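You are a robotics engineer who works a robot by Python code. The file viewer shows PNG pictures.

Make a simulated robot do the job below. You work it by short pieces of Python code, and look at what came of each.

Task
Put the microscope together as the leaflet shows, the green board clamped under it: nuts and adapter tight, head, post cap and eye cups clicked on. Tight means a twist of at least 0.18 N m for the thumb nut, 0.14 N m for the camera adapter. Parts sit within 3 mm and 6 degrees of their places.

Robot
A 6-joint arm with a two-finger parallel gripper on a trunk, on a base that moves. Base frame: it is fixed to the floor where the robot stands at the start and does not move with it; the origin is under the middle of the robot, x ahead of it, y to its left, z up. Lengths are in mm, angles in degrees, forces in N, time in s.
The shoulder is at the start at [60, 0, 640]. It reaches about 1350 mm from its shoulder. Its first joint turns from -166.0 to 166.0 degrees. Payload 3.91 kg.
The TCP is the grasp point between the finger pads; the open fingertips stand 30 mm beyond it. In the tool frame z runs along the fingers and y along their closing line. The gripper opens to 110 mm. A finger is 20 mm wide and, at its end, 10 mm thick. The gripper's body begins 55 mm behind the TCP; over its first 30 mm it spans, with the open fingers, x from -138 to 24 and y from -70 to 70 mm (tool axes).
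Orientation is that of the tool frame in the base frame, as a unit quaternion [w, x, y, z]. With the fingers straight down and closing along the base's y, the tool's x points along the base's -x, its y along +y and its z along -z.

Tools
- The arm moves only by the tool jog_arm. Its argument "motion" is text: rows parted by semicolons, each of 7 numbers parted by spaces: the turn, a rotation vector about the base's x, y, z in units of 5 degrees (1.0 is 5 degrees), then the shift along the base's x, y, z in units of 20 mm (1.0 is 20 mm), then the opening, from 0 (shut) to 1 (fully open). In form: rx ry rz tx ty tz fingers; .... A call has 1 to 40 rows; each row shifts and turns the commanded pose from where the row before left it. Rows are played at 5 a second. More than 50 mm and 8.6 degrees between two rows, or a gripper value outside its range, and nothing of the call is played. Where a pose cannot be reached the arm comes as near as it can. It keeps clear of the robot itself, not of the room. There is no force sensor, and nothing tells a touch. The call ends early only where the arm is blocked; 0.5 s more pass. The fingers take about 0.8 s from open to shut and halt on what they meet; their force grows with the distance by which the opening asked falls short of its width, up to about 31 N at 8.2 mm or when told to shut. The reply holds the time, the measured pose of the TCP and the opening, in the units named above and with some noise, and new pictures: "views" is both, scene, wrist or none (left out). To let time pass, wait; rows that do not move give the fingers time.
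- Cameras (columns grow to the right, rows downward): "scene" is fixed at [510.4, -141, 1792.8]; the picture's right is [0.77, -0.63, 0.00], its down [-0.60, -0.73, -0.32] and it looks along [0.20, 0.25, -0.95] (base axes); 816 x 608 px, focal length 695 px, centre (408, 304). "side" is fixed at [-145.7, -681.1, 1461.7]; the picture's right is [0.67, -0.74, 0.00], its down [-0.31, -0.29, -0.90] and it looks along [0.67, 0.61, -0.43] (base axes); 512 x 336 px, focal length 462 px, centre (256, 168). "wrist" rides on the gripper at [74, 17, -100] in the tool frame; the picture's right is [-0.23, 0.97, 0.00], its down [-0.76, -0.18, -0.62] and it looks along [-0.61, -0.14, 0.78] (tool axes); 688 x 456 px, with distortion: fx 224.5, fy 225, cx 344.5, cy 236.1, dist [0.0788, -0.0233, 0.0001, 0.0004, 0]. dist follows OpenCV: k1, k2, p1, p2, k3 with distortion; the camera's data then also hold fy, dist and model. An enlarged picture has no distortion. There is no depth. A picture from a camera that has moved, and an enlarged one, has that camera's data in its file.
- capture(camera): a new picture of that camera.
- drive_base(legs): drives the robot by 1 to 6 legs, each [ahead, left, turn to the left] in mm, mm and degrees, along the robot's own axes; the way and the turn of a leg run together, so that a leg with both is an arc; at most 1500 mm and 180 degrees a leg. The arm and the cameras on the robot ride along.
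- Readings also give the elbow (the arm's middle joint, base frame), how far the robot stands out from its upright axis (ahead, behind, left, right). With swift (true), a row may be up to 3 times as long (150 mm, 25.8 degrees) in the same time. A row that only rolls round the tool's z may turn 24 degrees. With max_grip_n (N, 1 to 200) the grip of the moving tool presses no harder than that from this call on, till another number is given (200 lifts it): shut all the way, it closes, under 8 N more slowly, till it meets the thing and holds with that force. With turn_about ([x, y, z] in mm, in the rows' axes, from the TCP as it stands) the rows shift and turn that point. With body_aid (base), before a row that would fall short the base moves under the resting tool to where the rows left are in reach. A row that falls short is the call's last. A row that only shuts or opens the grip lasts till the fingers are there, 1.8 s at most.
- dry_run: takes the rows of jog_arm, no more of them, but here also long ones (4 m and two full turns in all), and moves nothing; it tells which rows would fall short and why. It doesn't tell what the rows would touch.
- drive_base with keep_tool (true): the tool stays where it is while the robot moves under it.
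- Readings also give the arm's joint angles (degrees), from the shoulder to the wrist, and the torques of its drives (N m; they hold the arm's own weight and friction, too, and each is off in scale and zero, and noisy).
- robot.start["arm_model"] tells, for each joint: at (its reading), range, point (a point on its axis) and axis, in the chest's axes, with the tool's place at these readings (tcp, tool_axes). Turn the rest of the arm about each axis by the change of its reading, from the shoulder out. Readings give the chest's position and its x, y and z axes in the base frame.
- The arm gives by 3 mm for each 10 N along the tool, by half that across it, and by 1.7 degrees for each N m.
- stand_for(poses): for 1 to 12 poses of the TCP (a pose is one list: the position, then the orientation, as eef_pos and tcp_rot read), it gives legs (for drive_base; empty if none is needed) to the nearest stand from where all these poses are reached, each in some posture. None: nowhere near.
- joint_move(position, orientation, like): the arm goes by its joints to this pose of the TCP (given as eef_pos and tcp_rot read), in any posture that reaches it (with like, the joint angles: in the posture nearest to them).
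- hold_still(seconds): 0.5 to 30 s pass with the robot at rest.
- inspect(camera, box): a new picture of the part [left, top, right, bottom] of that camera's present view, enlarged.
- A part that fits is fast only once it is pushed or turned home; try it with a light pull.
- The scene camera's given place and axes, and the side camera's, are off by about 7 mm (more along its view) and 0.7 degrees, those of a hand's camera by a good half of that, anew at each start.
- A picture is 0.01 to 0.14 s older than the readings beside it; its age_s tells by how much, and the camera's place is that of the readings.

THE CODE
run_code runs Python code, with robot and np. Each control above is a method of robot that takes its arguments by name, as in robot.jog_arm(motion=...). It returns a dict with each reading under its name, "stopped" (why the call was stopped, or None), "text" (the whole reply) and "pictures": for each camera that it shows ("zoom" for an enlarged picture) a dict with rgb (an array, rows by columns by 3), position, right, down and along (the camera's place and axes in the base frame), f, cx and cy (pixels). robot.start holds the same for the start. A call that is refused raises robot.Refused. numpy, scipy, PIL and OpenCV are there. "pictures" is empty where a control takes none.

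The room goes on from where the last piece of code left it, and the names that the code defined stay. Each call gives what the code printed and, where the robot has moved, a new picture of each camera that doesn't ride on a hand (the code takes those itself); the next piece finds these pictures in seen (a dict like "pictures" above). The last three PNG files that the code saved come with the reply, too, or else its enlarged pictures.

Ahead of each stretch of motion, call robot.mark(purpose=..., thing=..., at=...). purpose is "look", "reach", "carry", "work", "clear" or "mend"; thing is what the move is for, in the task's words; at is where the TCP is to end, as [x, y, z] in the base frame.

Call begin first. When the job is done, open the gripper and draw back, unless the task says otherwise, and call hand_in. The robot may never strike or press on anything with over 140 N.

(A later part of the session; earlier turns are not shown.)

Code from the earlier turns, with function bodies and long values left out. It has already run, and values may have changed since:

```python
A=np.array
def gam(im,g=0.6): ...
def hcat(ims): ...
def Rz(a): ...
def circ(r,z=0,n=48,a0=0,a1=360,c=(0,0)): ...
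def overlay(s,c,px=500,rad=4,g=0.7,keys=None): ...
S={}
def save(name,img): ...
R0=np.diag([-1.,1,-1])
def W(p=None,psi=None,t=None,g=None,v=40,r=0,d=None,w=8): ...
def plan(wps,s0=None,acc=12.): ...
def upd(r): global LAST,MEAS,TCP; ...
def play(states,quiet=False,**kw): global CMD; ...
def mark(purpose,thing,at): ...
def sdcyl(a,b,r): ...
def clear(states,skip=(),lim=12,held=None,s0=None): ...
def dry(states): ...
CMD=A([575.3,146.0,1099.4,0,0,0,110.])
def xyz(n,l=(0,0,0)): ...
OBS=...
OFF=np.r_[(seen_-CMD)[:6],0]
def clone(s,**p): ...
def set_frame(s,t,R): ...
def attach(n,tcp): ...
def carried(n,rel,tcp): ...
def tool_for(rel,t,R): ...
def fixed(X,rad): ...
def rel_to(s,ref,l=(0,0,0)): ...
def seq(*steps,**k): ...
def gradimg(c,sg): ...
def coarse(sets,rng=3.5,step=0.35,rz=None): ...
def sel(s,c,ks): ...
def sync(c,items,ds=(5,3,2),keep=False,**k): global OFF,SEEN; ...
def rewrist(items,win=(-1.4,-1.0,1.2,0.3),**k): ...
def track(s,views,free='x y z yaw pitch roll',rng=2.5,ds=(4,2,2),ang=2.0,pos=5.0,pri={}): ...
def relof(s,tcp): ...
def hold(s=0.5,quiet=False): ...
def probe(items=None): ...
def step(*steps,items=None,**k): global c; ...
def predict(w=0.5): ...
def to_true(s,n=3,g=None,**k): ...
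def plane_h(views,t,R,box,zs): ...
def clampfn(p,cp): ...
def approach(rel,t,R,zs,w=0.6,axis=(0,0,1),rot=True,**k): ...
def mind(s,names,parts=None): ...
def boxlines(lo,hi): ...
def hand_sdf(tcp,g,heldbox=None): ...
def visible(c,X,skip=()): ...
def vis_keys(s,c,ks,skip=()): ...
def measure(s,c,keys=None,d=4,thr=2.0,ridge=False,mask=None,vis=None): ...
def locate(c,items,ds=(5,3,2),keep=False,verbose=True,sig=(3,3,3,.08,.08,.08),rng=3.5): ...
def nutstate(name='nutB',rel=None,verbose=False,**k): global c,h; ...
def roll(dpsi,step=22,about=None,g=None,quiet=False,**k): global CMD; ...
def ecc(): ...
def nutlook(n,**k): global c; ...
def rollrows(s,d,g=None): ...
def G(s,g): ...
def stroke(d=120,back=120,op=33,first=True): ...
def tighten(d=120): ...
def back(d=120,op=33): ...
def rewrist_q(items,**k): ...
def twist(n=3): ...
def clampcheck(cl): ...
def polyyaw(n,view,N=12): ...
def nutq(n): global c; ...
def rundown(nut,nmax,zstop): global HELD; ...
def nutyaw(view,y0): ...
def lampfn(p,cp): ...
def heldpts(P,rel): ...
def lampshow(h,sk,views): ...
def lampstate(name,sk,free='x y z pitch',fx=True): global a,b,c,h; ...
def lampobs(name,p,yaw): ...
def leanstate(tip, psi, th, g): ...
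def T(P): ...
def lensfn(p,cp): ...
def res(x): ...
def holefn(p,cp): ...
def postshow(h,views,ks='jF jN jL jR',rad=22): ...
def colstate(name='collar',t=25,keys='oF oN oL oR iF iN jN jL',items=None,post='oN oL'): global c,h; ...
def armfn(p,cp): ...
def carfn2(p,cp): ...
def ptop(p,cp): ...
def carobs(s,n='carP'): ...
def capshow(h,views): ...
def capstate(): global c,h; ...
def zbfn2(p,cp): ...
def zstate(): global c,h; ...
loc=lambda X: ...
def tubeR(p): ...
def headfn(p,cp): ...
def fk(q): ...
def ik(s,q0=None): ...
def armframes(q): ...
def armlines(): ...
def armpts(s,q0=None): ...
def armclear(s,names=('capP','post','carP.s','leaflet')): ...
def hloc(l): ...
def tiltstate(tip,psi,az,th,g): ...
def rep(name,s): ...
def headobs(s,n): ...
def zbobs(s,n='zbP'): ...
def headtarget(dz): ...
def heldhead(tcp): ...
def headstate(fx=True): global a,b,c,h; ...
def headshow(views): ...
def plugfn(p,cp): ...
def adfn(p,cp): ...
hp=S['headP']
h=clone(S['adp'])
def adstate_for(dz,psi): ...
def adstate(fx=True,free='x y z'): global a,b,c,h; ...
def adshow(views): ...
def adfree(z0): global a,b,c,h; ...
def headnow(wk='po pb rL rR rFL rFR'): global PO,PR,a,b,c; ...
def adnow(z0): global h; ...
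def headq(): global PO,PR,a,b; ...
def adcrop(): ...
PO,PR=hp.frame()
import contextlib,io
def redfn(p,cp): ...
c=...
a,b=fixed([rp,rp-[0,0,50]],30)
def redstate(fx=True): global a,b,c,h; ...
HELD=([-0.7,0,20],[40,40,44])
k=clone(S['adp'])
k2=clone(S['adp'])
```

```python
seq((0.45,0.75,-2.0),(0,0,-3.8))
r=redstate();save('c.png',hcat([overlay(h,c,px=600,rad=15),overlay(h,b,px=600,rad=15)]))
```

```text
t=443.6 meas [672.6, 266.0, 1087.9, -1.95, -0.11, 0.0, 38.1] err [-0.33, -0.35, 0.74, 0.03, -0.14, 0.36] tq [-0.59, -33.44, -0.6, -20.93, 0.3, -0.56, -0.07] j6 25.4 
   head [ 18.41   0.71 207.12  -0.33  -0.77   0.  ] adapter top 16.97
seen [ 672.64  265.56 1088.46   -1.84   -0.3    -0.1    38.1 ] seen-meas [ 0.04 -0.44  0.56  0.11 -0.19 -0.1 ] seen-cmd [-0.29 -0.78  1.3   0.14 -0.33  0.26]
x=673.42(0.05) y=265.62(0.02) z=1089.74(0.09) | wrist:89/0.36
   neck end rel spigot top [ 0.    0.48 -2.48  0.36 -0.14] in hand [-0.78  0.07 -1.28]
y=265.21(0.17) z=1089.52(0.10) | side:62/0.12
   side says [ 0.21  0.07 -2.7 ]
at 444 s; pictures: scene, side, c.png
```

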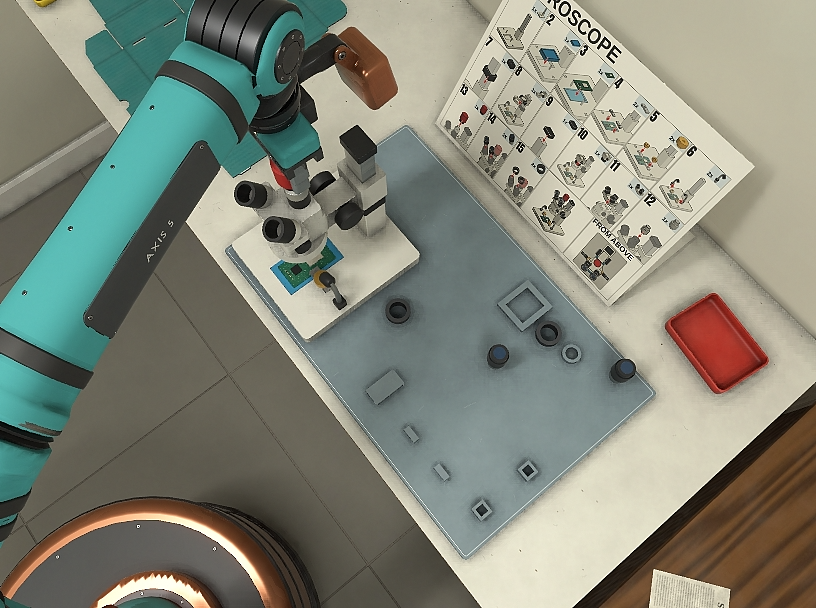

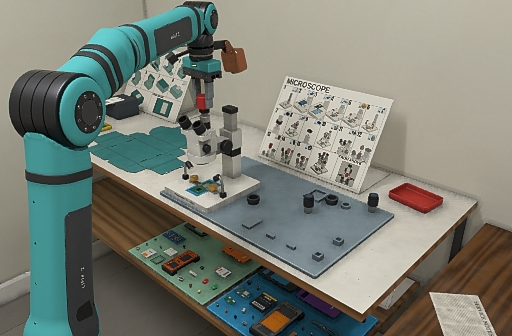

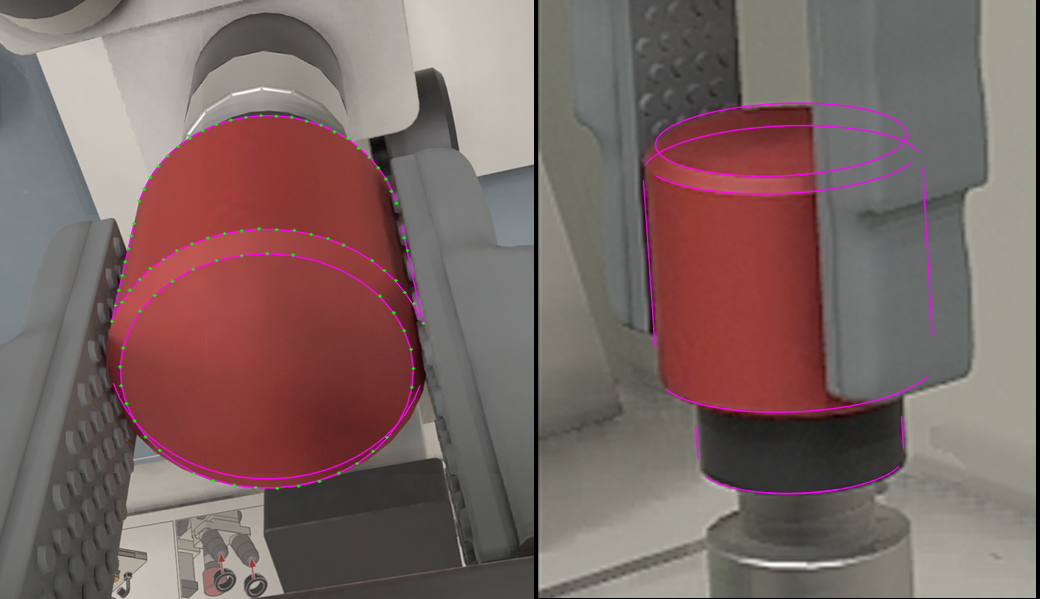

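```python
seq((0.05,-0.2,-4),(0.05,0,-4),(0.03,0,-3.0))
r=redstate();save('c.png',hcat([overlay(h,c,px=600,rad=15),gam(b['rgb'],0.6)]))
```

```text
t=444.4 meas [672.9, 265.1, 1077.8, -1.95, -0.01, -0.34, 38.1] err [-0.15, -1.04, 1.64, 0.03, -0.03, 0.02] tq [-1.55, -32.12, -0.09, -19.49, 0.77, -0.34, -0.12] j6 25.5 
   head [ 18.4    0.82 207.1   -0.24  -0.81  -0.02] adapter top 16.85
seen [ 671.97  265.36 1078.52   -1.87   -0.06   -0.59   38.1 ] seen-meas [-0.93  0.26  0.72  0.07 -0.05 -0.25] seen-cmd [-1.08 -0.79  2.36  0.1  -0.08 -0.23]
x=672.75(0.05) y=265.40(0.02) z=1079.78(0.09) | wrist:88/0.29
   neck end rel spigot top [ -0.37   0.36 -12.42  -0.11   0.07] in hand [-0.79  0.07 -1.25]
y=264.97(0.18) z=1079.46(0.10) | side:62/0.26
   side says [ -0.27  -0.07 -12.74]
at 444 s; pictures: scene, side, c.png
```

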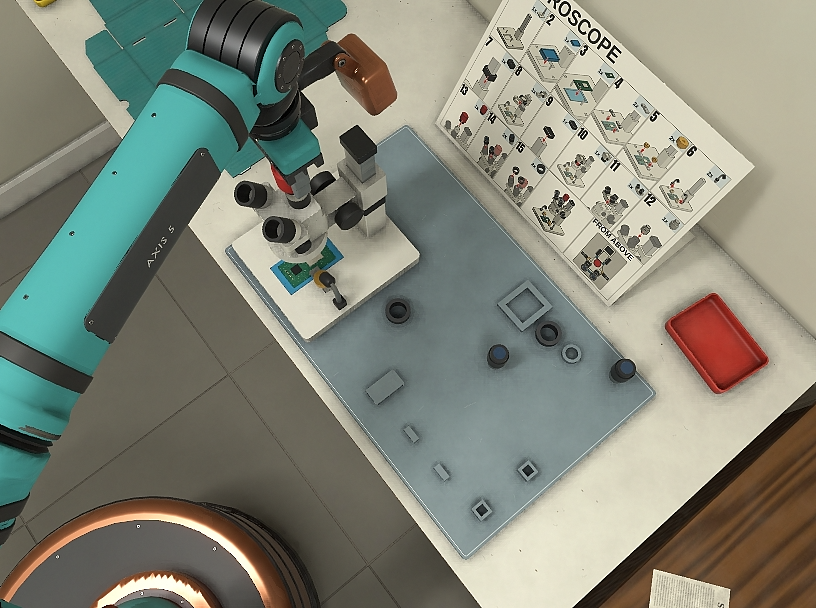

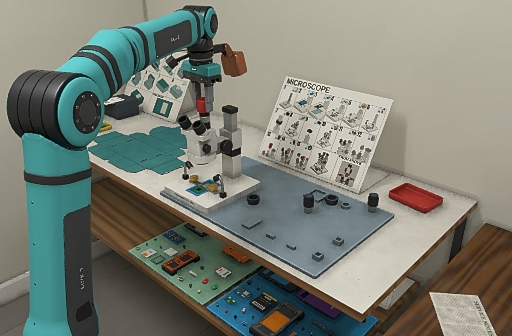

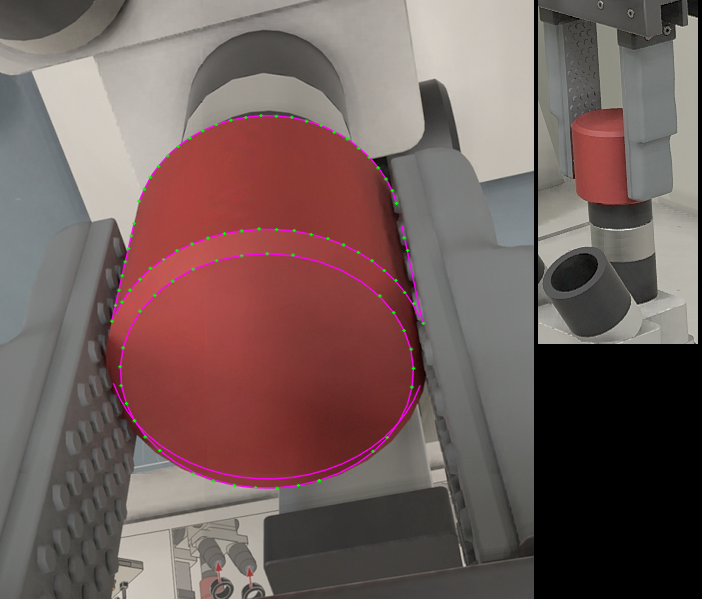

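```python
redP=clone(h);S['redP']=redP
OBS['redP']=sdcyl(PO+PR[:,2]*31,PO+PR[:,2]*65,20);OBS['redP.n']=sdcyl(PO+PR[:,2]*17,PO+PR[:,2]*31,15)
def tubeF(side):
    t,R=hp.frame();p=hp.p
    return t+R@A([p['tx'],side*p['ty'],p['tz']]),R@tubeR(p)
relv=(A([0,0,4.0]),R0.T@np.eye(3))
for sd in (1,-1):
    t,R=tubeF(sd);e=tool_for(relv,t+R[:,2]*30,R);e[6]=42;print(sd,t.round(1),R[:,2].round(3),e.round(1))
    clear([e],lim=45,s0=e);print(armclear(e,('redP','capP','headP.tL','headP.tR')))
e1=xyz('ep1');print(S['ep1'].fn(S['ep1'].p,A([-70,0,100.])).keys())
for kk,vv in S['ep1'].fn(S['ep1'].p,A([-70,0,100.])).items(): print(kk,vv.min(0).round(1),vv.max(0).round(1))
s0=G(CMD,52)
wps=[W([673,265.5,1126],-2,(0,0),g=54,r=10),W([745,90,1110],-4,(0,0),g=52,r=60),W([e1[0],e1[1],990],-6,(0,0),g=50,r=60),W([e1[0],e1[1],884],-6,(0,0),g=50)]
st=plan(wps,s0);print(np.array(st).round(0));clear(st,lim=30,s0=s0)
e=st[-1].copy();e[2]=844;clear([e],lim=40,s0=st[-1])
```

```text
1 [ 619.6  297.2 1026.9] [-0.507  0.011  0.862] [ 602.4  297.6 1056.2   -1.2   -0.7  -30.5   42. ]
clearance: fing-headP.tL 6.0@[602, 298, 1056, -1], fing-headP.tR 15.9@[602, 298, 1056, -1], fing-redP 30.0@[602, 298, 1056, -1], fing-headP.bar 32.8@[602, 298, 1056, -1], fing-redP.n 33.3@[602, 298, 1056, -1], fing-adpP.b 33.3@[602, 298, 1056, -1], fing-headP.box 34.7@[602, 298, 1056, -1], fing-adpP.s 38.1@[602, 298, 1056, -1], fing-headP.port 39.2@[602, 298, 1056, -1]
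({'redP': 173.7, 'capP': 281.3, 'headP.tL': 198.8, 'headP.tR': 200.6}, array([-34.,  -7.,   0., 101., -20.,  61.,  42.]))
-1 [ 618.3  235.3 1026.9] [-0.507  0.011  0.862] [ 601.1  235.7 1056.2   -1.2   -0.7  -30.5   42. ]
clearance: fing-headP.tR 6.0@[601, 236, 1056, -1], fing-headP.tL 15.0@[601, 236, 1056, -1], fing-redP 30.0@[601, 236, 1056, -1], fing-headP.bar 32.8@[601, 236, 1056, -1], fing-redP.n 33.3@[601, 236, 1056, -1], fing-adpP.b 33.3@[601, 236, 1056, -1], fing-headP.box 34.7@[601, 236, 1056, -1], fing-adpP.s 38.1@[601, 236, 1056, -1], fing-headP.port 39.2@[601, 236, 1056, -1]
({'redP': 179.9, 'capP': 283.9, 'headP.tL': 200.0, 'headP.tR': 199.0}, array([-29., -10.,   0., 104., -17.,  60.,  35.]))
dict_keys(['l', 't', 's0', 's1', 'u0', 'u1', 'b', 'm'])
l [-8.9 -8.9  0. ] [8.9 8.9 0. ]
t [  4.4 -12.1   0. ] [12.8 12.1  0. ]
s0 [ -3.1 -14.5 -30. ] [ -3.1 -14.5 -12. ]
s1 [ -3.1  14.5 -30. ] [ -3.1  14.5 -12. ]
u0 [ -1.9 -11.3 -50.8] [ -1.9 -11.3 -40.8]
u1 [ -1.9  11.3 -50.8] [ -1.9  11.3 -40.8]
b [-11.5 -10.  -52.8] [ -5.7  10.  -52.8]
m [-14.8 -11.4 -32. ] [ -9.5  11.4 -32. ]
[[ 673.  266. 1091.   -2.    0.   -0.   53.]
 [ 673.  266. 1117.   -2.    0.   -0.   54.]
 [ 685.  235. 1123.   -2.    0.    0.   54.]
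 [ 700.  199. 1120.   -3.    0.    0.   53.]
 [ 716.  162. 1117.   -3.    0.    0.   53.]
 [ 730.  125. 1112.   -4.    0.    0.   52.]
 [ 743.   89. 1099.   -4.    0.    0.   52.]
 [ 753.   57. 1078.   -5.    0.    0.   51.]
 [ 761.   29. 1051.   -5.    0.    0.   51.]
 [ 768.    1. 1023.   -5.    0.    0.   51.]
 [ 774.  -21.  990.   -6.    0.    0.   50.]
 [ 777.  -33.  952.   -6.    0.    0.   50.]
 [ 777.  -34.  918.   -6.    0.    0.   50.]
 [ 777.  -34.  895.   -6.    0.    0.   50.]
 [ 777.  -34.  884.   -6.    0.    0.   50.]]
clearance: fing-redP 5.1@[673, 266, 1081, -2], fing-redP.n 11.2@[673, 266, 1081, -2], fing-adpP.s 16.0@[673, 266, 1081, -2], fing-ep1 17.1@[777, -34, 884, -6], fing-adpP.b 21.0@[673, 266, 1081, -2]
clearance: fing-ep1 10.0@[777, -34, 857, -6], fing-mat 26.1@[777, -34, 844, -6]
at 444 s; pictures: none, as the robot has not moved
```

```python
HELD=None
mark('clear','red camera',[673,265.5,1124])
play([G(CMD,53)+[0,-0.3,1.2,0,0,0,0]],True)
wps=[W([672.7,265.5,1128],-2,(0,0),g=55,r=10),W([745,90,1110],-4,(0,0),g=52,r=60),W([e1[0],e1[1],990],-6,(0,0),g=50,r=60),W([e1[0],e1[1],882],-6,(0,0),g=50)]
st=plan(wps);clear(st,lim=12)
mark('reach','eyepiece',[e1[0],e1[1],844])
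play(st)
epfn0=S['ep1'].fn
def epfn(p,cp):
    d=dict(epfn0(p,cp));az=np.degrees(np.arctan2(cp[1],cp[0]))
    d['tn']=circ(p['rt'],0,20,az-70,az+70);d['sb']=circ(p['rt'],-p['hs'],16,az-55,az+55);d['on']=circ(p['r'],-p['hs'],20,az-70,az+70);return d
for n in ('ep1','ep2'): S[n].fn=epfn;S[n].p.update(hs=8.0,t=52.1,tm=30.1)
c=rewrist({'ep1':'l t','ep2':'l t','cupB':'i o','cupA':'i o','stand':'bN bR'})
k=clone(S['ep1']);track(k,[(c,'l t tn s0 s1')],'x y',rng=2,ds=(6,3,2));print(relof(k,c['tcp'])[0],OFF)
a,b=fixed([PO-[0,0,10],PO+[0,0,70]],35)
save('c.png',hcat([overlay(k,c,px=600,g=0.5),gam(a['rgb'],0.7)]))
```

```text
clearance: fing-redP 5.9@[673, 266, 1082, -2]
t=449.2 meas [776.9, -35.8, 884.7, -6.07, 0.11, -0.01, 50.3] err [-0.57, -2.19, 2.7, -0.07, 0.11, -0.01] tq [-0.29, -39.4, -0.39, -20.32, 0.1, -0.65, -0.07] j6 3.0 
view k [ 0.   -0.18  0.39  0.05 -0.02  0.01] sd [0.16 0.19 0.26] ep1:54/0.26 cupB:57/0.12
seen [777.49 -36.14 884.11  -5.95   0.16   0.03  50.3 ] seen-meas [ 0.59 -0.34 -0.59  0.13  0.05  0.04] seen-cmd [ 0.02 -2.53  2.11  0.05  0.16  0.03]
x=777.44(0.03) y=-33.61(0.03) | wrist:83/0.42
[ 0.27476719  2.38576253 43.90432087] [ 0.01594283 -2.5288005   2.11106432  0.05497811  0.16142677  0.03464139  0.        ]
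at 449 s; pictures: scene, side, c.png
```

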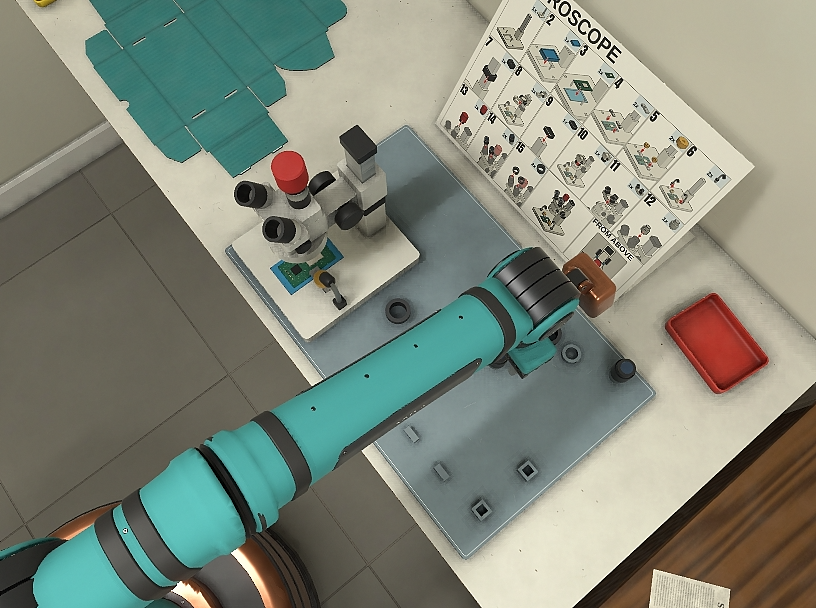

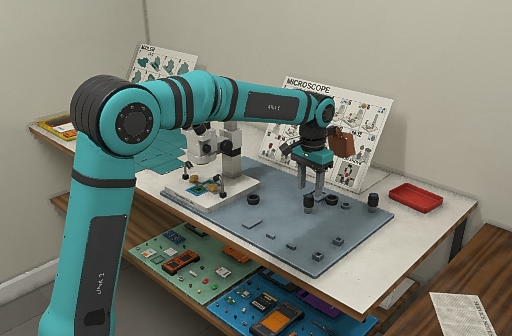

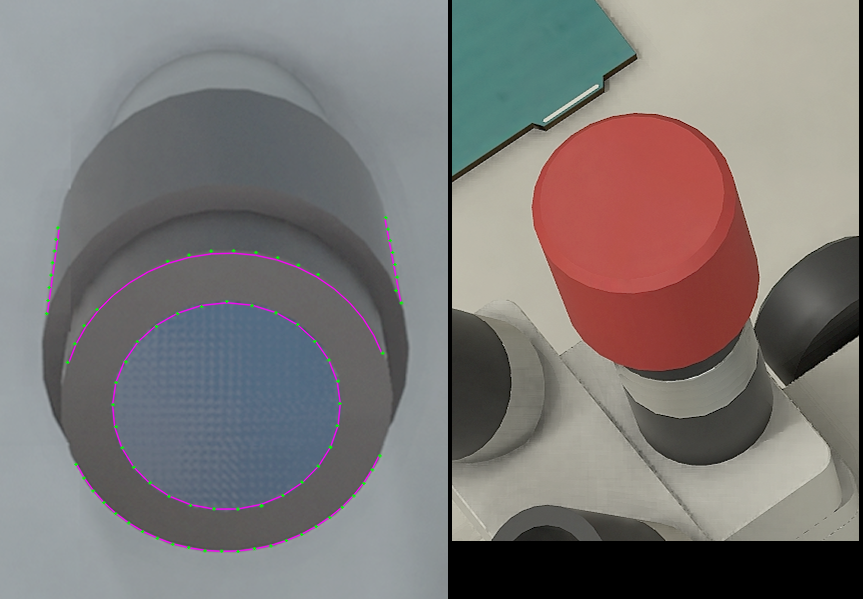

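```python
k=clone(S['ep1']);track(k,[(c,'l t tn s0 s1 sb on m b')],'x y hs tm rt r rl rb',rng=0,ds=(10,6,3,2))
p=CMD[:3]+[0,2.2,0];p[2]=842.5
st=plan([W(p,-6,(0,0),g=42,v=25)]);play(st)
c0=c
c=rewrist({'ep1':'l t','ep2':'l t','cupB':'i o','cupA':'i o','stand':'bN bR'})
track(k,[(c,'l t tn s0 s1 sb on m b')],'x y z hs tm rt r rl rb',rng=1,ds=(8,5,3,2));print(relof(k,c['tcp'])[0],OFF)
save('c.png',overlay(k,c,px=700,g=0.6))
```

```text
x=777.38(0.02) y=-33.60(0.02) hs=8.06(0.13) tm=29.95(0.15) rt=12.93(0.02) r=14.93(0.03) rl=8.90(0.03) rb=11.30(0.05) | wrist:149/0.26
t=450.6 meas [778.5, -32.5, 842.0, -5.96, 0.12, 0.11, 42.1] err [1.03, -1.09, -0.5, 0.04, 0.12, 0.11] tq [0.91, -40.37, -0.15, -20.63, 0.02, -0.57, -0.06] j6 3.4 
view k [-0.31 -0.58  0.76  0.05 -0.02  0.01] sd [0.15 0.11 0.27] ep1:54/0.40 cupB:10/0.17
seen [778.11 -31.83 841.68  -5.98   0.23   0.25  42.1 ] seen-meas [-0.39  0.67 -0.32 -0.02  0.11  0.14] seen-cmd [ 0.64 -0.41 -0.82  0.02  0.23  0.25]
x=778.49(0.56) y=-34.00(0.21) z=838.60(0.82) hs=8.22(0.11) tm=30.67(0.26) rt=13.13(0.11) r=15.15(0.12) rl=9.06(0.08) rb=11.45(0.22) | wrist:149/0.30
[-0.61223924 -2.13745041  3.06972741] [ 0.6401527  -0.41464549 -0.8238563   0.02100304  0.23080768  0.2488526   0.        ]
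at 451 s; pictures: scene, side, c.png
```

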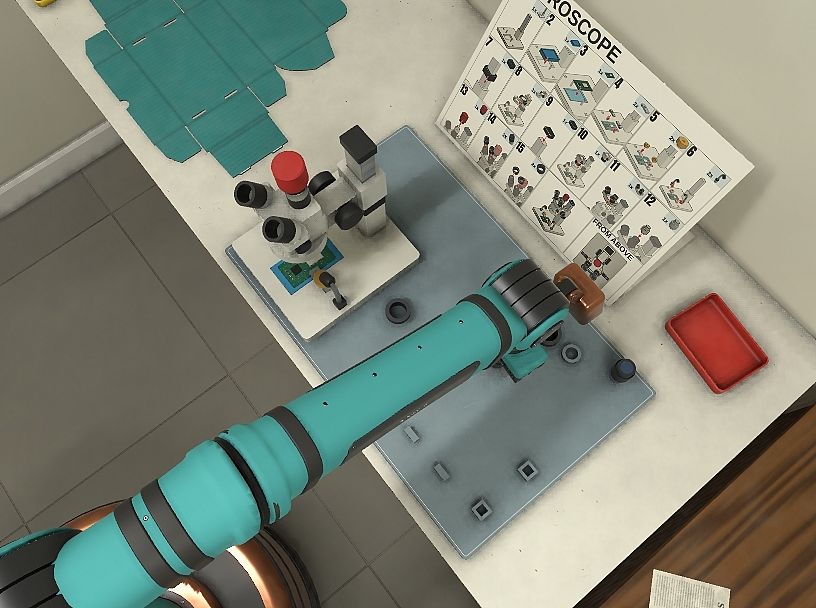

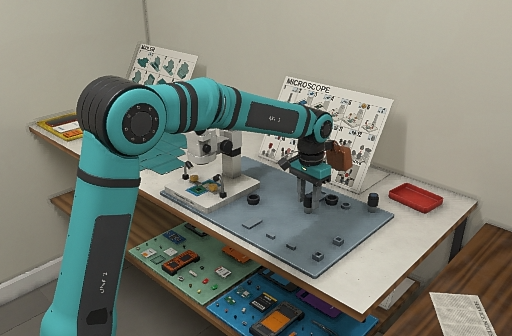

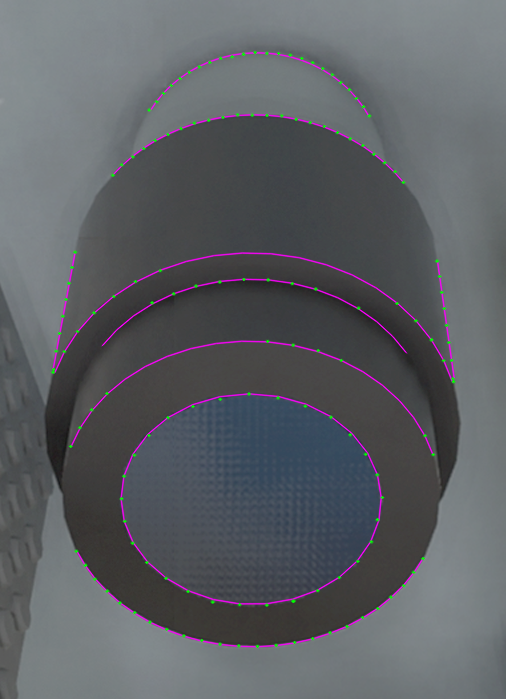

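```python
for n in ('ep1','ep2'): S[n].p.update(hs=8.06,tm=30.0,rt=12.93,r=14.93,rl=8.9,rb=11.35,t=52.1)
s1=G(CMD,38)+[-0.5,-1.6,2.0,0,0,0,0]
play([s1,s1],True);play([G(CMD,0)])
EK='l t tn s0 s1 sb on m b'
c=rewrist({'ep2':'l t','cupB':'i o','cupA':'i o','stand':'bN bR'})
k=clone(S['ep1']);track(k,[(c,EK)],'x y z pitch roll',rng=2,ds=(8,5,3,2));REL=relof(k,c['tcp']);print(REL,OFF)
save('c.png',overlay(k,c,px=700,g=0.6))
```

```text
t=451.7 meas [776.0, -32.5, 843.9, -6.07, -0.12, -0.11, 28.6] err [-0.97, 0.51, -0.6, -0.07, -0.12, -0.11] tq [1.34, -40.07, -0.2, -19.54, 0.16, -0.37, -0.15] j6 3.5 
view k [-0.31  0.77 -0.06 -0.   -0.    0.  ] sd [0.31 0.49 2.48] cupB:11/0.13
seen [776.03 -32.99 843.63  -5.93   0.04  -0.14  28.6 ] seen-meas [ 0.03 -0.49 -0.27  0.14  0.16 -0.03] seen-cmd [-0.94  0.03 -0.87  0.07  0.04 -0.14]
x=776.70(0.06) y=-32.98(0.03) z=840.35(0.09) pitch=0.14(0.06) roll=-0.04(0.08) | wrist:140/0.33
(array([-0.65266201,  0.06737845,  3.28241705]), array([[-0.99463453,  0.10334404, -0.00470807],
       [ 0.10333624,  0.99464472,  0.00187279],
       [ 0.0048764 ,  0.00137623, -0.99998716]])) [-0.93951849  0.02556884 -0.87033863  0.06845642  0.04241255 -0.14181243  0.        ]
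at 452 s; pictures: scene, side, c.png
```

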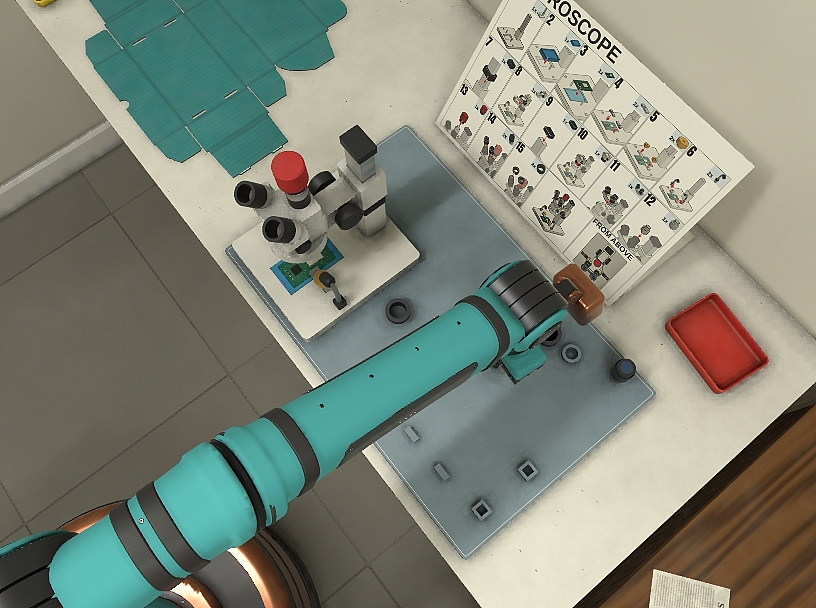

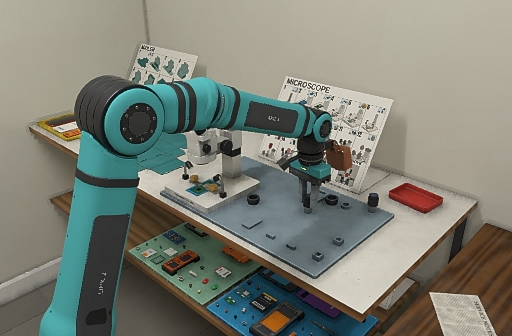

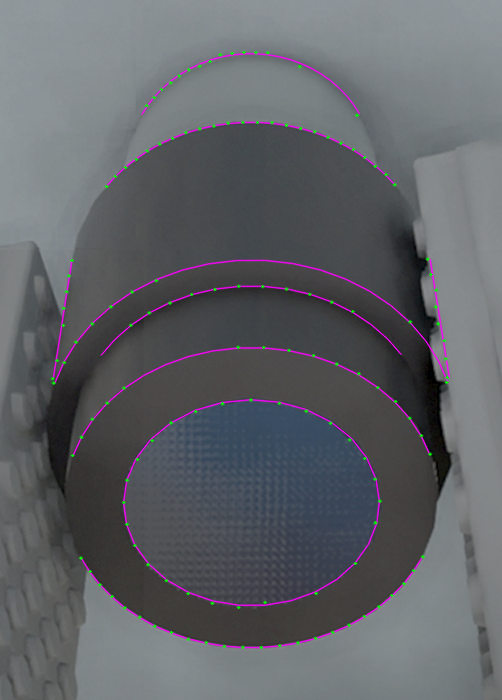

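```python
OBS.pop('ep1',None)
HELD=([-0.6,0,18],[30,30,30]);HPT=(heldpts(np.r_[circ(13,0,12),circ(15,-8,12),circ(15,-30,12),circ(11.5,-52,12)],REL),28.6)
def tubetarget(sd,hgt,psi=-1.3):
    t,R=tubeF(sd);ph=0
    for i in range(3):
        e=tool_for(REL,t+R[:,2]*hgt,R@Rz(ph));ph+=psi-e[3]
    return tool_for(REL,t+R[:,2]*hgt,R@Rz(ph))
tg=tubetarget(1,52.1+7);pre=tubetarget(1,52.1+32);print(tg,pre)
wps=[W([CMD[0],CMD[1],940],-6,(0,0),r=50),W([610,150,1095],-3,(-0.4,-23),r=70),W(pre[:3],pre[3],pre[4:6],r=14),W(tg[:3],tg[3],tg[4:6],v=18)]
st=plan(wps);print(np.array(st).round(0));clear(st,lim=40,held=HPT);dry(st)
```

```text
[ 587.42570471  297.85910379 1080.2747884    -1.29999999   -0.57919244  -30.75589284    0.        ] [ 574.74370535  298.14430361 1101.81743339   -1.29999999   -0.57919244  -30.75589284    0.        ]
[[ 777.  -33.  859.   -6.    0.    0.    0.]
 [ 777.  -33.  885.   -6.    0.    0.    0.]
 [ 773.  -29.  922.   -6.   -0.   -0.    0.]
 [ 759.  -13.  955.   -6.   -0.   -3.    0.]
 [ 737.   11.  977.   -5.   -0.   -6.    0.]
 [ 714.   36.  999.   -5.   -0.   -9.    0.]
 [ 691.   61. 1020.   -4.   -0.  -12.    0.]
 [ 668.   86. 1041.   -4.   -0.  -15.    0.]
 [ 645.  111. 1062.   -4.   -0.  -18.    0.]
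 [ 625.  140. 1080.   -3.   -0.  -21.    0.]
 [ 608.  174. 1092.   -3.   -0.  -24.    0.]
 [ 595.  212. 1098.   -2.   -0.  -26.    0.]
 [ 586.  250. 1100.   -2.   -1.  -28.    0.]
 [ 578.  284. 1101.   -1.   -1.  -30.    0.]
 [ 582.  298. 1090.   -1.   -1.  -31.    0.]
 [ 587.  298. 1080.   -1.   -1.  -31.    0.]]
clearance: held-mat 6.1@[777, -33, 849, -6], held-headP.tL 6.9@[587, 298, 1080, -1], held-headP.tR 17.5@[595, 212, 1098, -2], fing-mat 31.4@[777, -33, 849, -6], fing-headP.tL 32.2@[587, 298, 1080, -1], held-redP 32.7@[586, 250, 1100, -2], held-headP.bar 35.6@[587, 298, 1080, -1], fing-headP.tR 37.2@[604, 187, 1094, -3], held-headP.box 37.6@[587, 298, 1080, -1], held-redP.n 39.3@[586, 250, 1100, -2]
every row is in reach
at 452 s; pictures: scene, side
```

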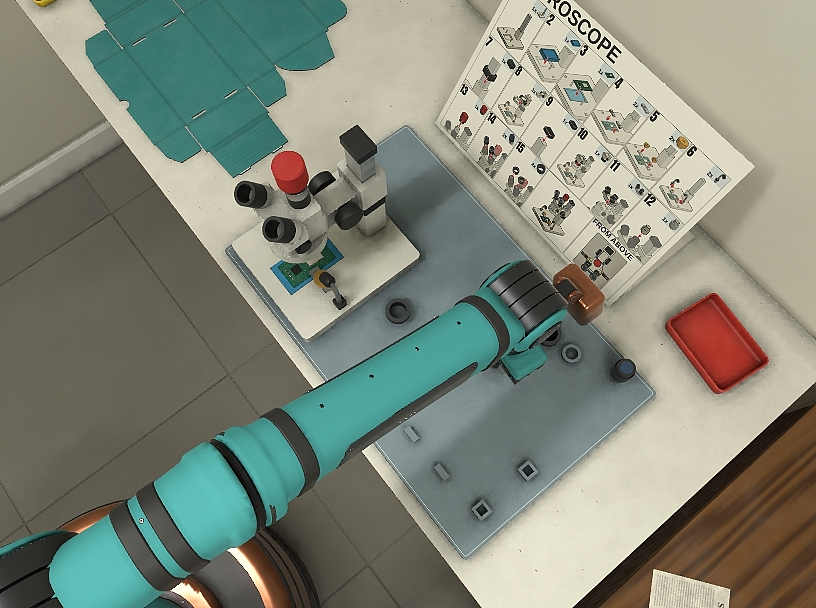

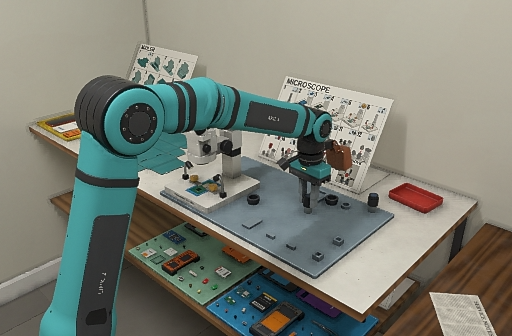

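```python
mark('carry','eyepiece',tubetarget(1,30)[:3])
play(st)
HI9={'headP':'pb tiL toL tiR toR rL rR rFL rFR','capP':'oF oN oL oR','carP':'oN oL oR aL aR','stand':'bN bL bR bF','redP':'m s0 s1'}
c=rewrist(HI9)
h=carried('ep1',REL,c['tcp']);track(h,[(c,EK)],'x y z pitch roll',rng=0,ds=(5,3,2),pri=dict(z=0.5));print(relof(h,c['tcp'])[0])
t,R=tubeF(1);a,b=fixed([t-R[:,2]*25,t+R[:,2]*60],30)
save('c.png',gam(c['rgb'],0.7)[::2,::2]);save('d.png',hcat([overlay(h,c,px=700,rad=18),overlay(h,b,px=700,rad=18),overlay(h,a,px=700,rad=18)]))
```

```text
t=456.0 meas [587.7, 300.4, 1080.9, -1.31, -0.47, -30.63, 28.6] err [0.27, 2.54, 0.63, -0.01, 0.11, 0.13] tq [0.41, -21.11, -0.33, -21.14, -0.33, -1.08, -0.08] j6 41.9 
view k [-0.47  0.55  0.22 -0.04 -0.03 -0.05] sd [0.12 0.09 0.1 ] headP:115/0.36 capP:14/1.52 stand:27/0.23 redP:5/0.43
seen [ 587.9   299.34 1080.88   -1.33   -0.43  -30.62   28.6 ] seen-meas [ 0.2  -1.06 -0.02 -0.03  0.04  0.01] seen-cmd [ 0.47  1.48  0.6  -0.03  0.15  0.14]
x=590.20(0.11) y=299.37(0.03) z=1078.34(0.06) pitch=-30.29(0.06) roll=-3.38(0.07) | wrist:129/0.40
[-0.68777561  0.06333568  3.36018242]
at 456 s; pictures: scene, side, c.png, d.png
```

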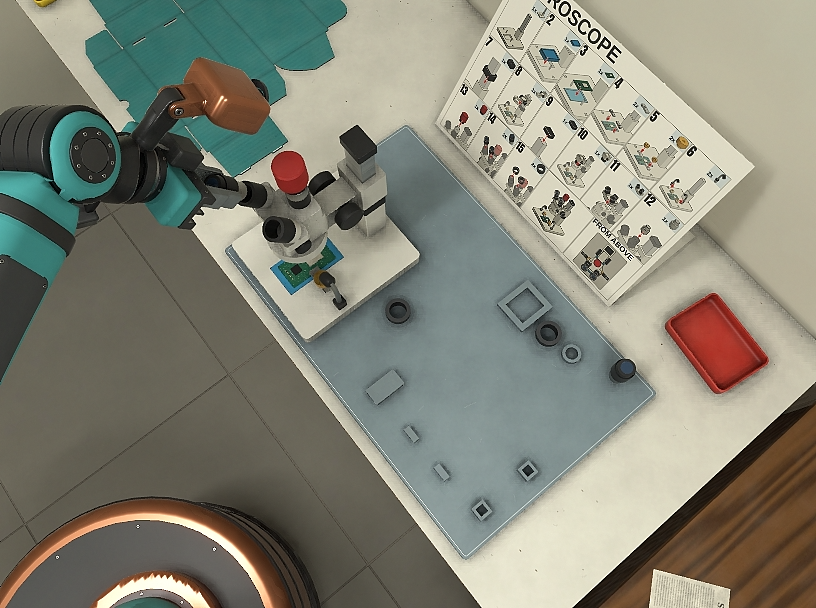

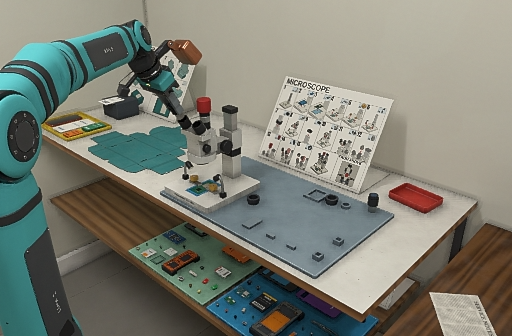

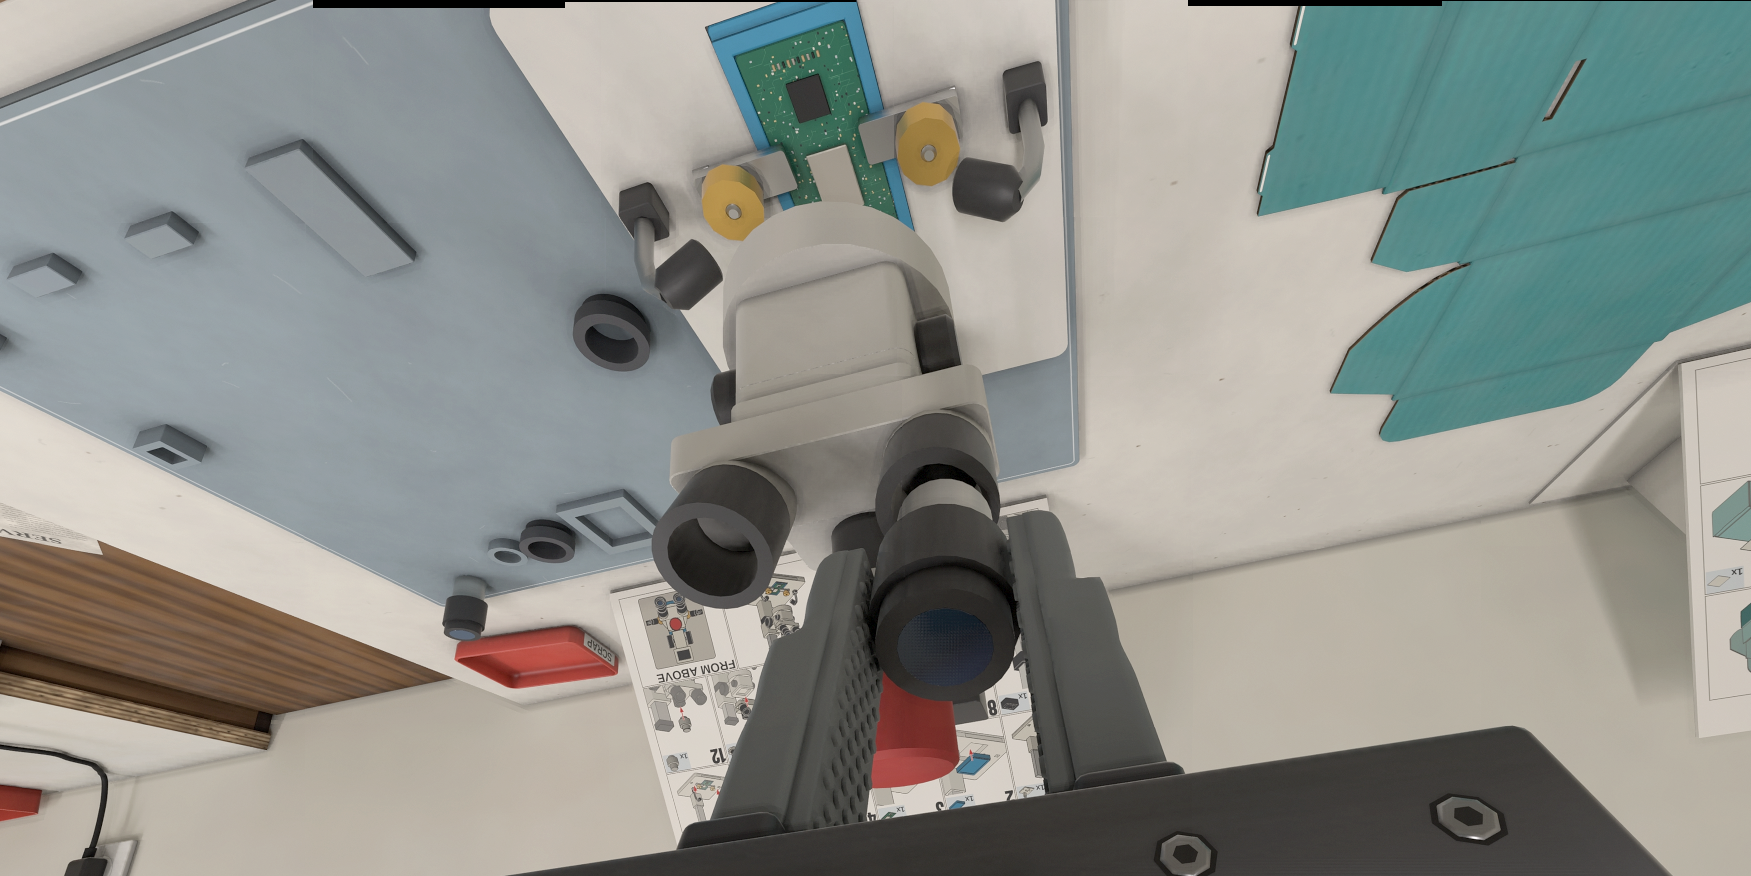

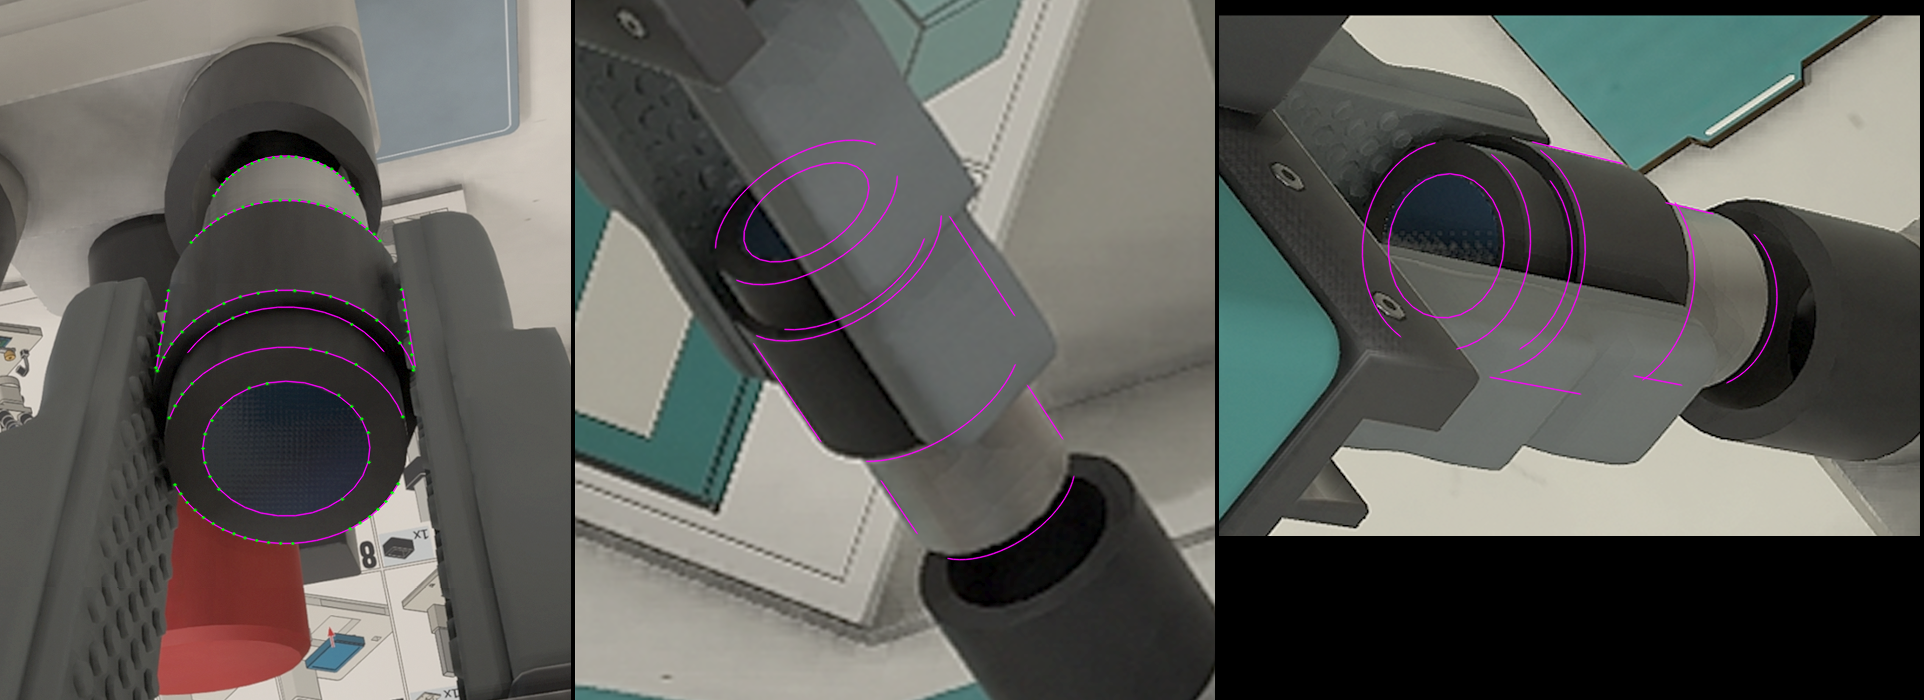

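```python
HI9={'headP':'pb tiL toL tiR toR rL rR rFL rFR','stand':'bN bL bR bF','cupA':'i','cupB':'i'}
def intube(s,sd,l):
    t,R=tubeF(sd);o,Ro=s.frame();ax=Ro[:,2]@R
    return np.r_[(o+Ro@A(l,float)-t)@R,np.degrees(ax[:2])].round(2)
def quiet(f,*a_,**k_):
    with contextlib.redirect_stdout(io.StringIO()): return f(*a_,**k_)
def headfix(keysa='tiL toL tiR toR tsR0 tsR1 abR',keysb='tiR toR tiL toL tsR0 tsR1 tbR tbL'):
    global a,b,PO,PR
    a,b=fixed([PO+[-100,0,-40],PO+[15,0,70],PO+[-100,0,70]],50)
    quiet(track,hp,[(a,keysa),(b,keysb)],'x y z yaw pitch roll',rng=0,ds=(6,4,2));PO,PR=hp.frame()
    print('   head',rel_to(hp,S['stand']))
def epstate(sd,n,hf=True,fk='m u0 u1 s0 s1'):
    global c,h,a,b,kf
    if hf: headfix(*hf) if isinstance(hf,tuple) else headfix()
    c=rewrist(HI9,verbose=False);h=carried(n,REL,c['tcp']);quiet(track,h,[(c,EK if intube(h,sd,(0,0,-52))[2]>-1 else EK.replace(' b',''))],'x y z pitch roll',rng=0,ds=(5,3,2),pri=dict(z=0.5,pitch=0.5,roll=0.5))
    r=intube(h,sd,(0,0,-52));print('   barrel end rel tube',r,'in hand',relof(h,c['tcp'])[0].round(2))
    kf=clone(h);quiet(track,kf,[(a,'m u0 u1 l'),(b,'m u0 u1')],'x y z',rng=0.5,ds=(5,3,2));print('   fixed say',intube(kf,sd,(0,0,-52))[:3])
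    return r
def tseq(sd,*steps,**k):
    t,R=tubeF(sd);s=CMD.copy();st=[]
    for d in steps:
        d=list(d)+[0]*(6-len(d));s=s+A([*(R@d[:3]),*d[3:],0]);st.append(s)
    play(st,**k)
    print('   err in tube axes',((MEAS-CMD)[:3]@R).round(2))
hsave=dict(hp.p)
r=epstate(1,'ep1',hf=('tiR toR tsR0 tsR1 abR tbL','tiR toR tsR0 tsR1 tbR tbL tsL0 tsL1'))
print(hp.fn(hp.p,A([-100,0,100.])).keys())
save('d.png',hcat([overlay(hp,a,px=800),overlay(hp,b,px=800)]));save('e.png',overlay(hp,c,px=900))
```

```text
head [ 18.46   0.71 207.27  -0.26  -0.9    0.01]
seen [ 587.95  299.19 1081.01   -1.36   -0.39  -30.6    28.6 ] seen-meas [ 0.25 -1.21  0.11 -0.05  0.08  0.02] seen-cmd [ 0.53  1.33  0.73 -0.06  0.19  0.15]
   barrel end rel tube [ 0.7   1.52  7.33  0.14 -0.06] in hand [-0.69  0.06  3.36]
   fixed say [0.29 1.99 7.79]
dict_keys(['pi', 'po', 'ps0', 'ps1', 'pb', 'tiL', 'toL', 'tsL0', 'tsL1', 'tbL', 'tiR', 'toR', 'tsR0', 'tsR1', 'tbR', 'rL', 'rbL', 'aL', 'abL', 'rFL', 'aFL', 'rR', 'rbR', 'aR', 'abR', 'rFR', 'aFR', 'aN', 'rbN', 'rbF', 'gF', 'gN', 'gL', 'gR'])
at 456 s; pictures: d.png, e.png
```

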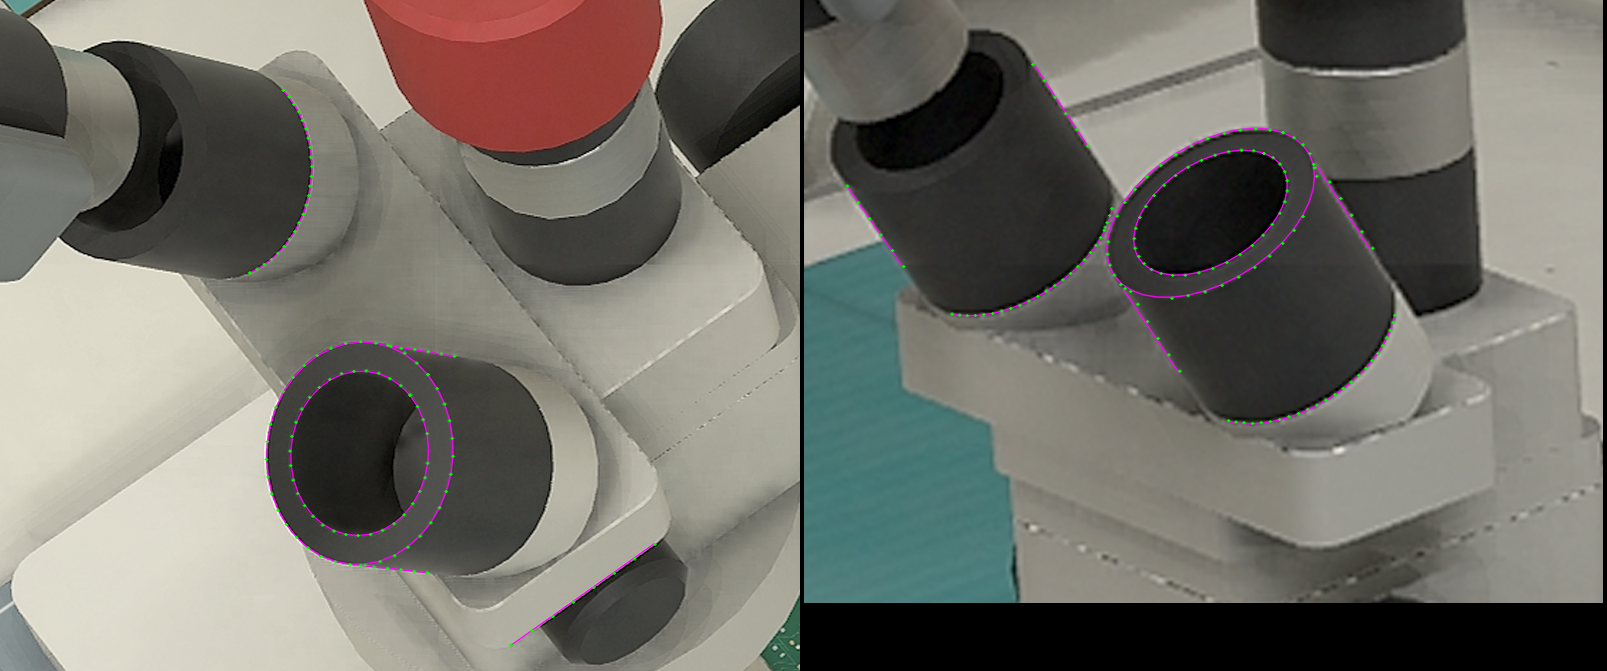

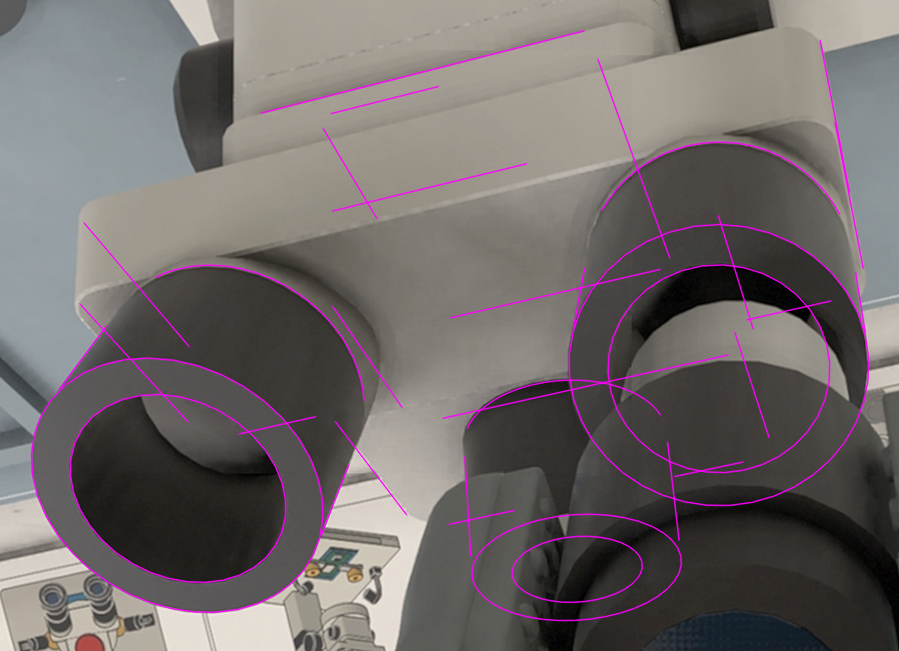

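```python
HFL=('tiR toR tsR0 tsR1 abR tbL','tiR toR tsR0 tsR1 tbR tbL tsL0 tsL1')
tseq(1,(-0.5,-1.7,-4.6))
r=epstate(1,'ep1',hf=False);a,b=fixed([t-R[:,2]*25,t+R[:,2]*60],30)
kf=clone(h);quiet(track,kf,[(a,'m u0 u1 l'),(b,'m u0 u1')],'x y z',rng=0.5,ds=(5,3,2));print('   fixed say',intube(kf,1,(0,0,-52))[:3])
save('d.png',hcat([overlay(h,c,px=600,rad=18),overlay(kf,b,px=600,rad=12),overlay(kf,a,px=600,rad=12)]))
```

```text
t=456.6 meas [588.5, 298.1, 1076.3, -1.31, -0.47, -30.63, 28.6] err [-0.8, 1.98, 0.24, -0.01, 0.11, 0.13] tq [1.17, -20.42, -1.08, -22.19, -0.47, -1.07, -0.07] j6 41.7 
   err in tube axes [-0.6   1.96  0.63]
seen [ 589.35  297.13 1077.26   -1.35   -0.39  -30.62   28.6 ] seen-meas [ 0.85 -0.97  0.96 -0.04  0.08  0.01] seen-cmd [ 0.06  1.02  1.2  -0.05  0.19  0.14]
   barrel end rel tube [ 0.06 -0.49  3.37  0.11 -0.06] in hand [-0.69  0.06  3.37]
   fixed say [-0.27  0.71  3.  ]
   fixed say [-0.3   0.12  3.76]
at 457 s; pictures: scene, side, d.png
```

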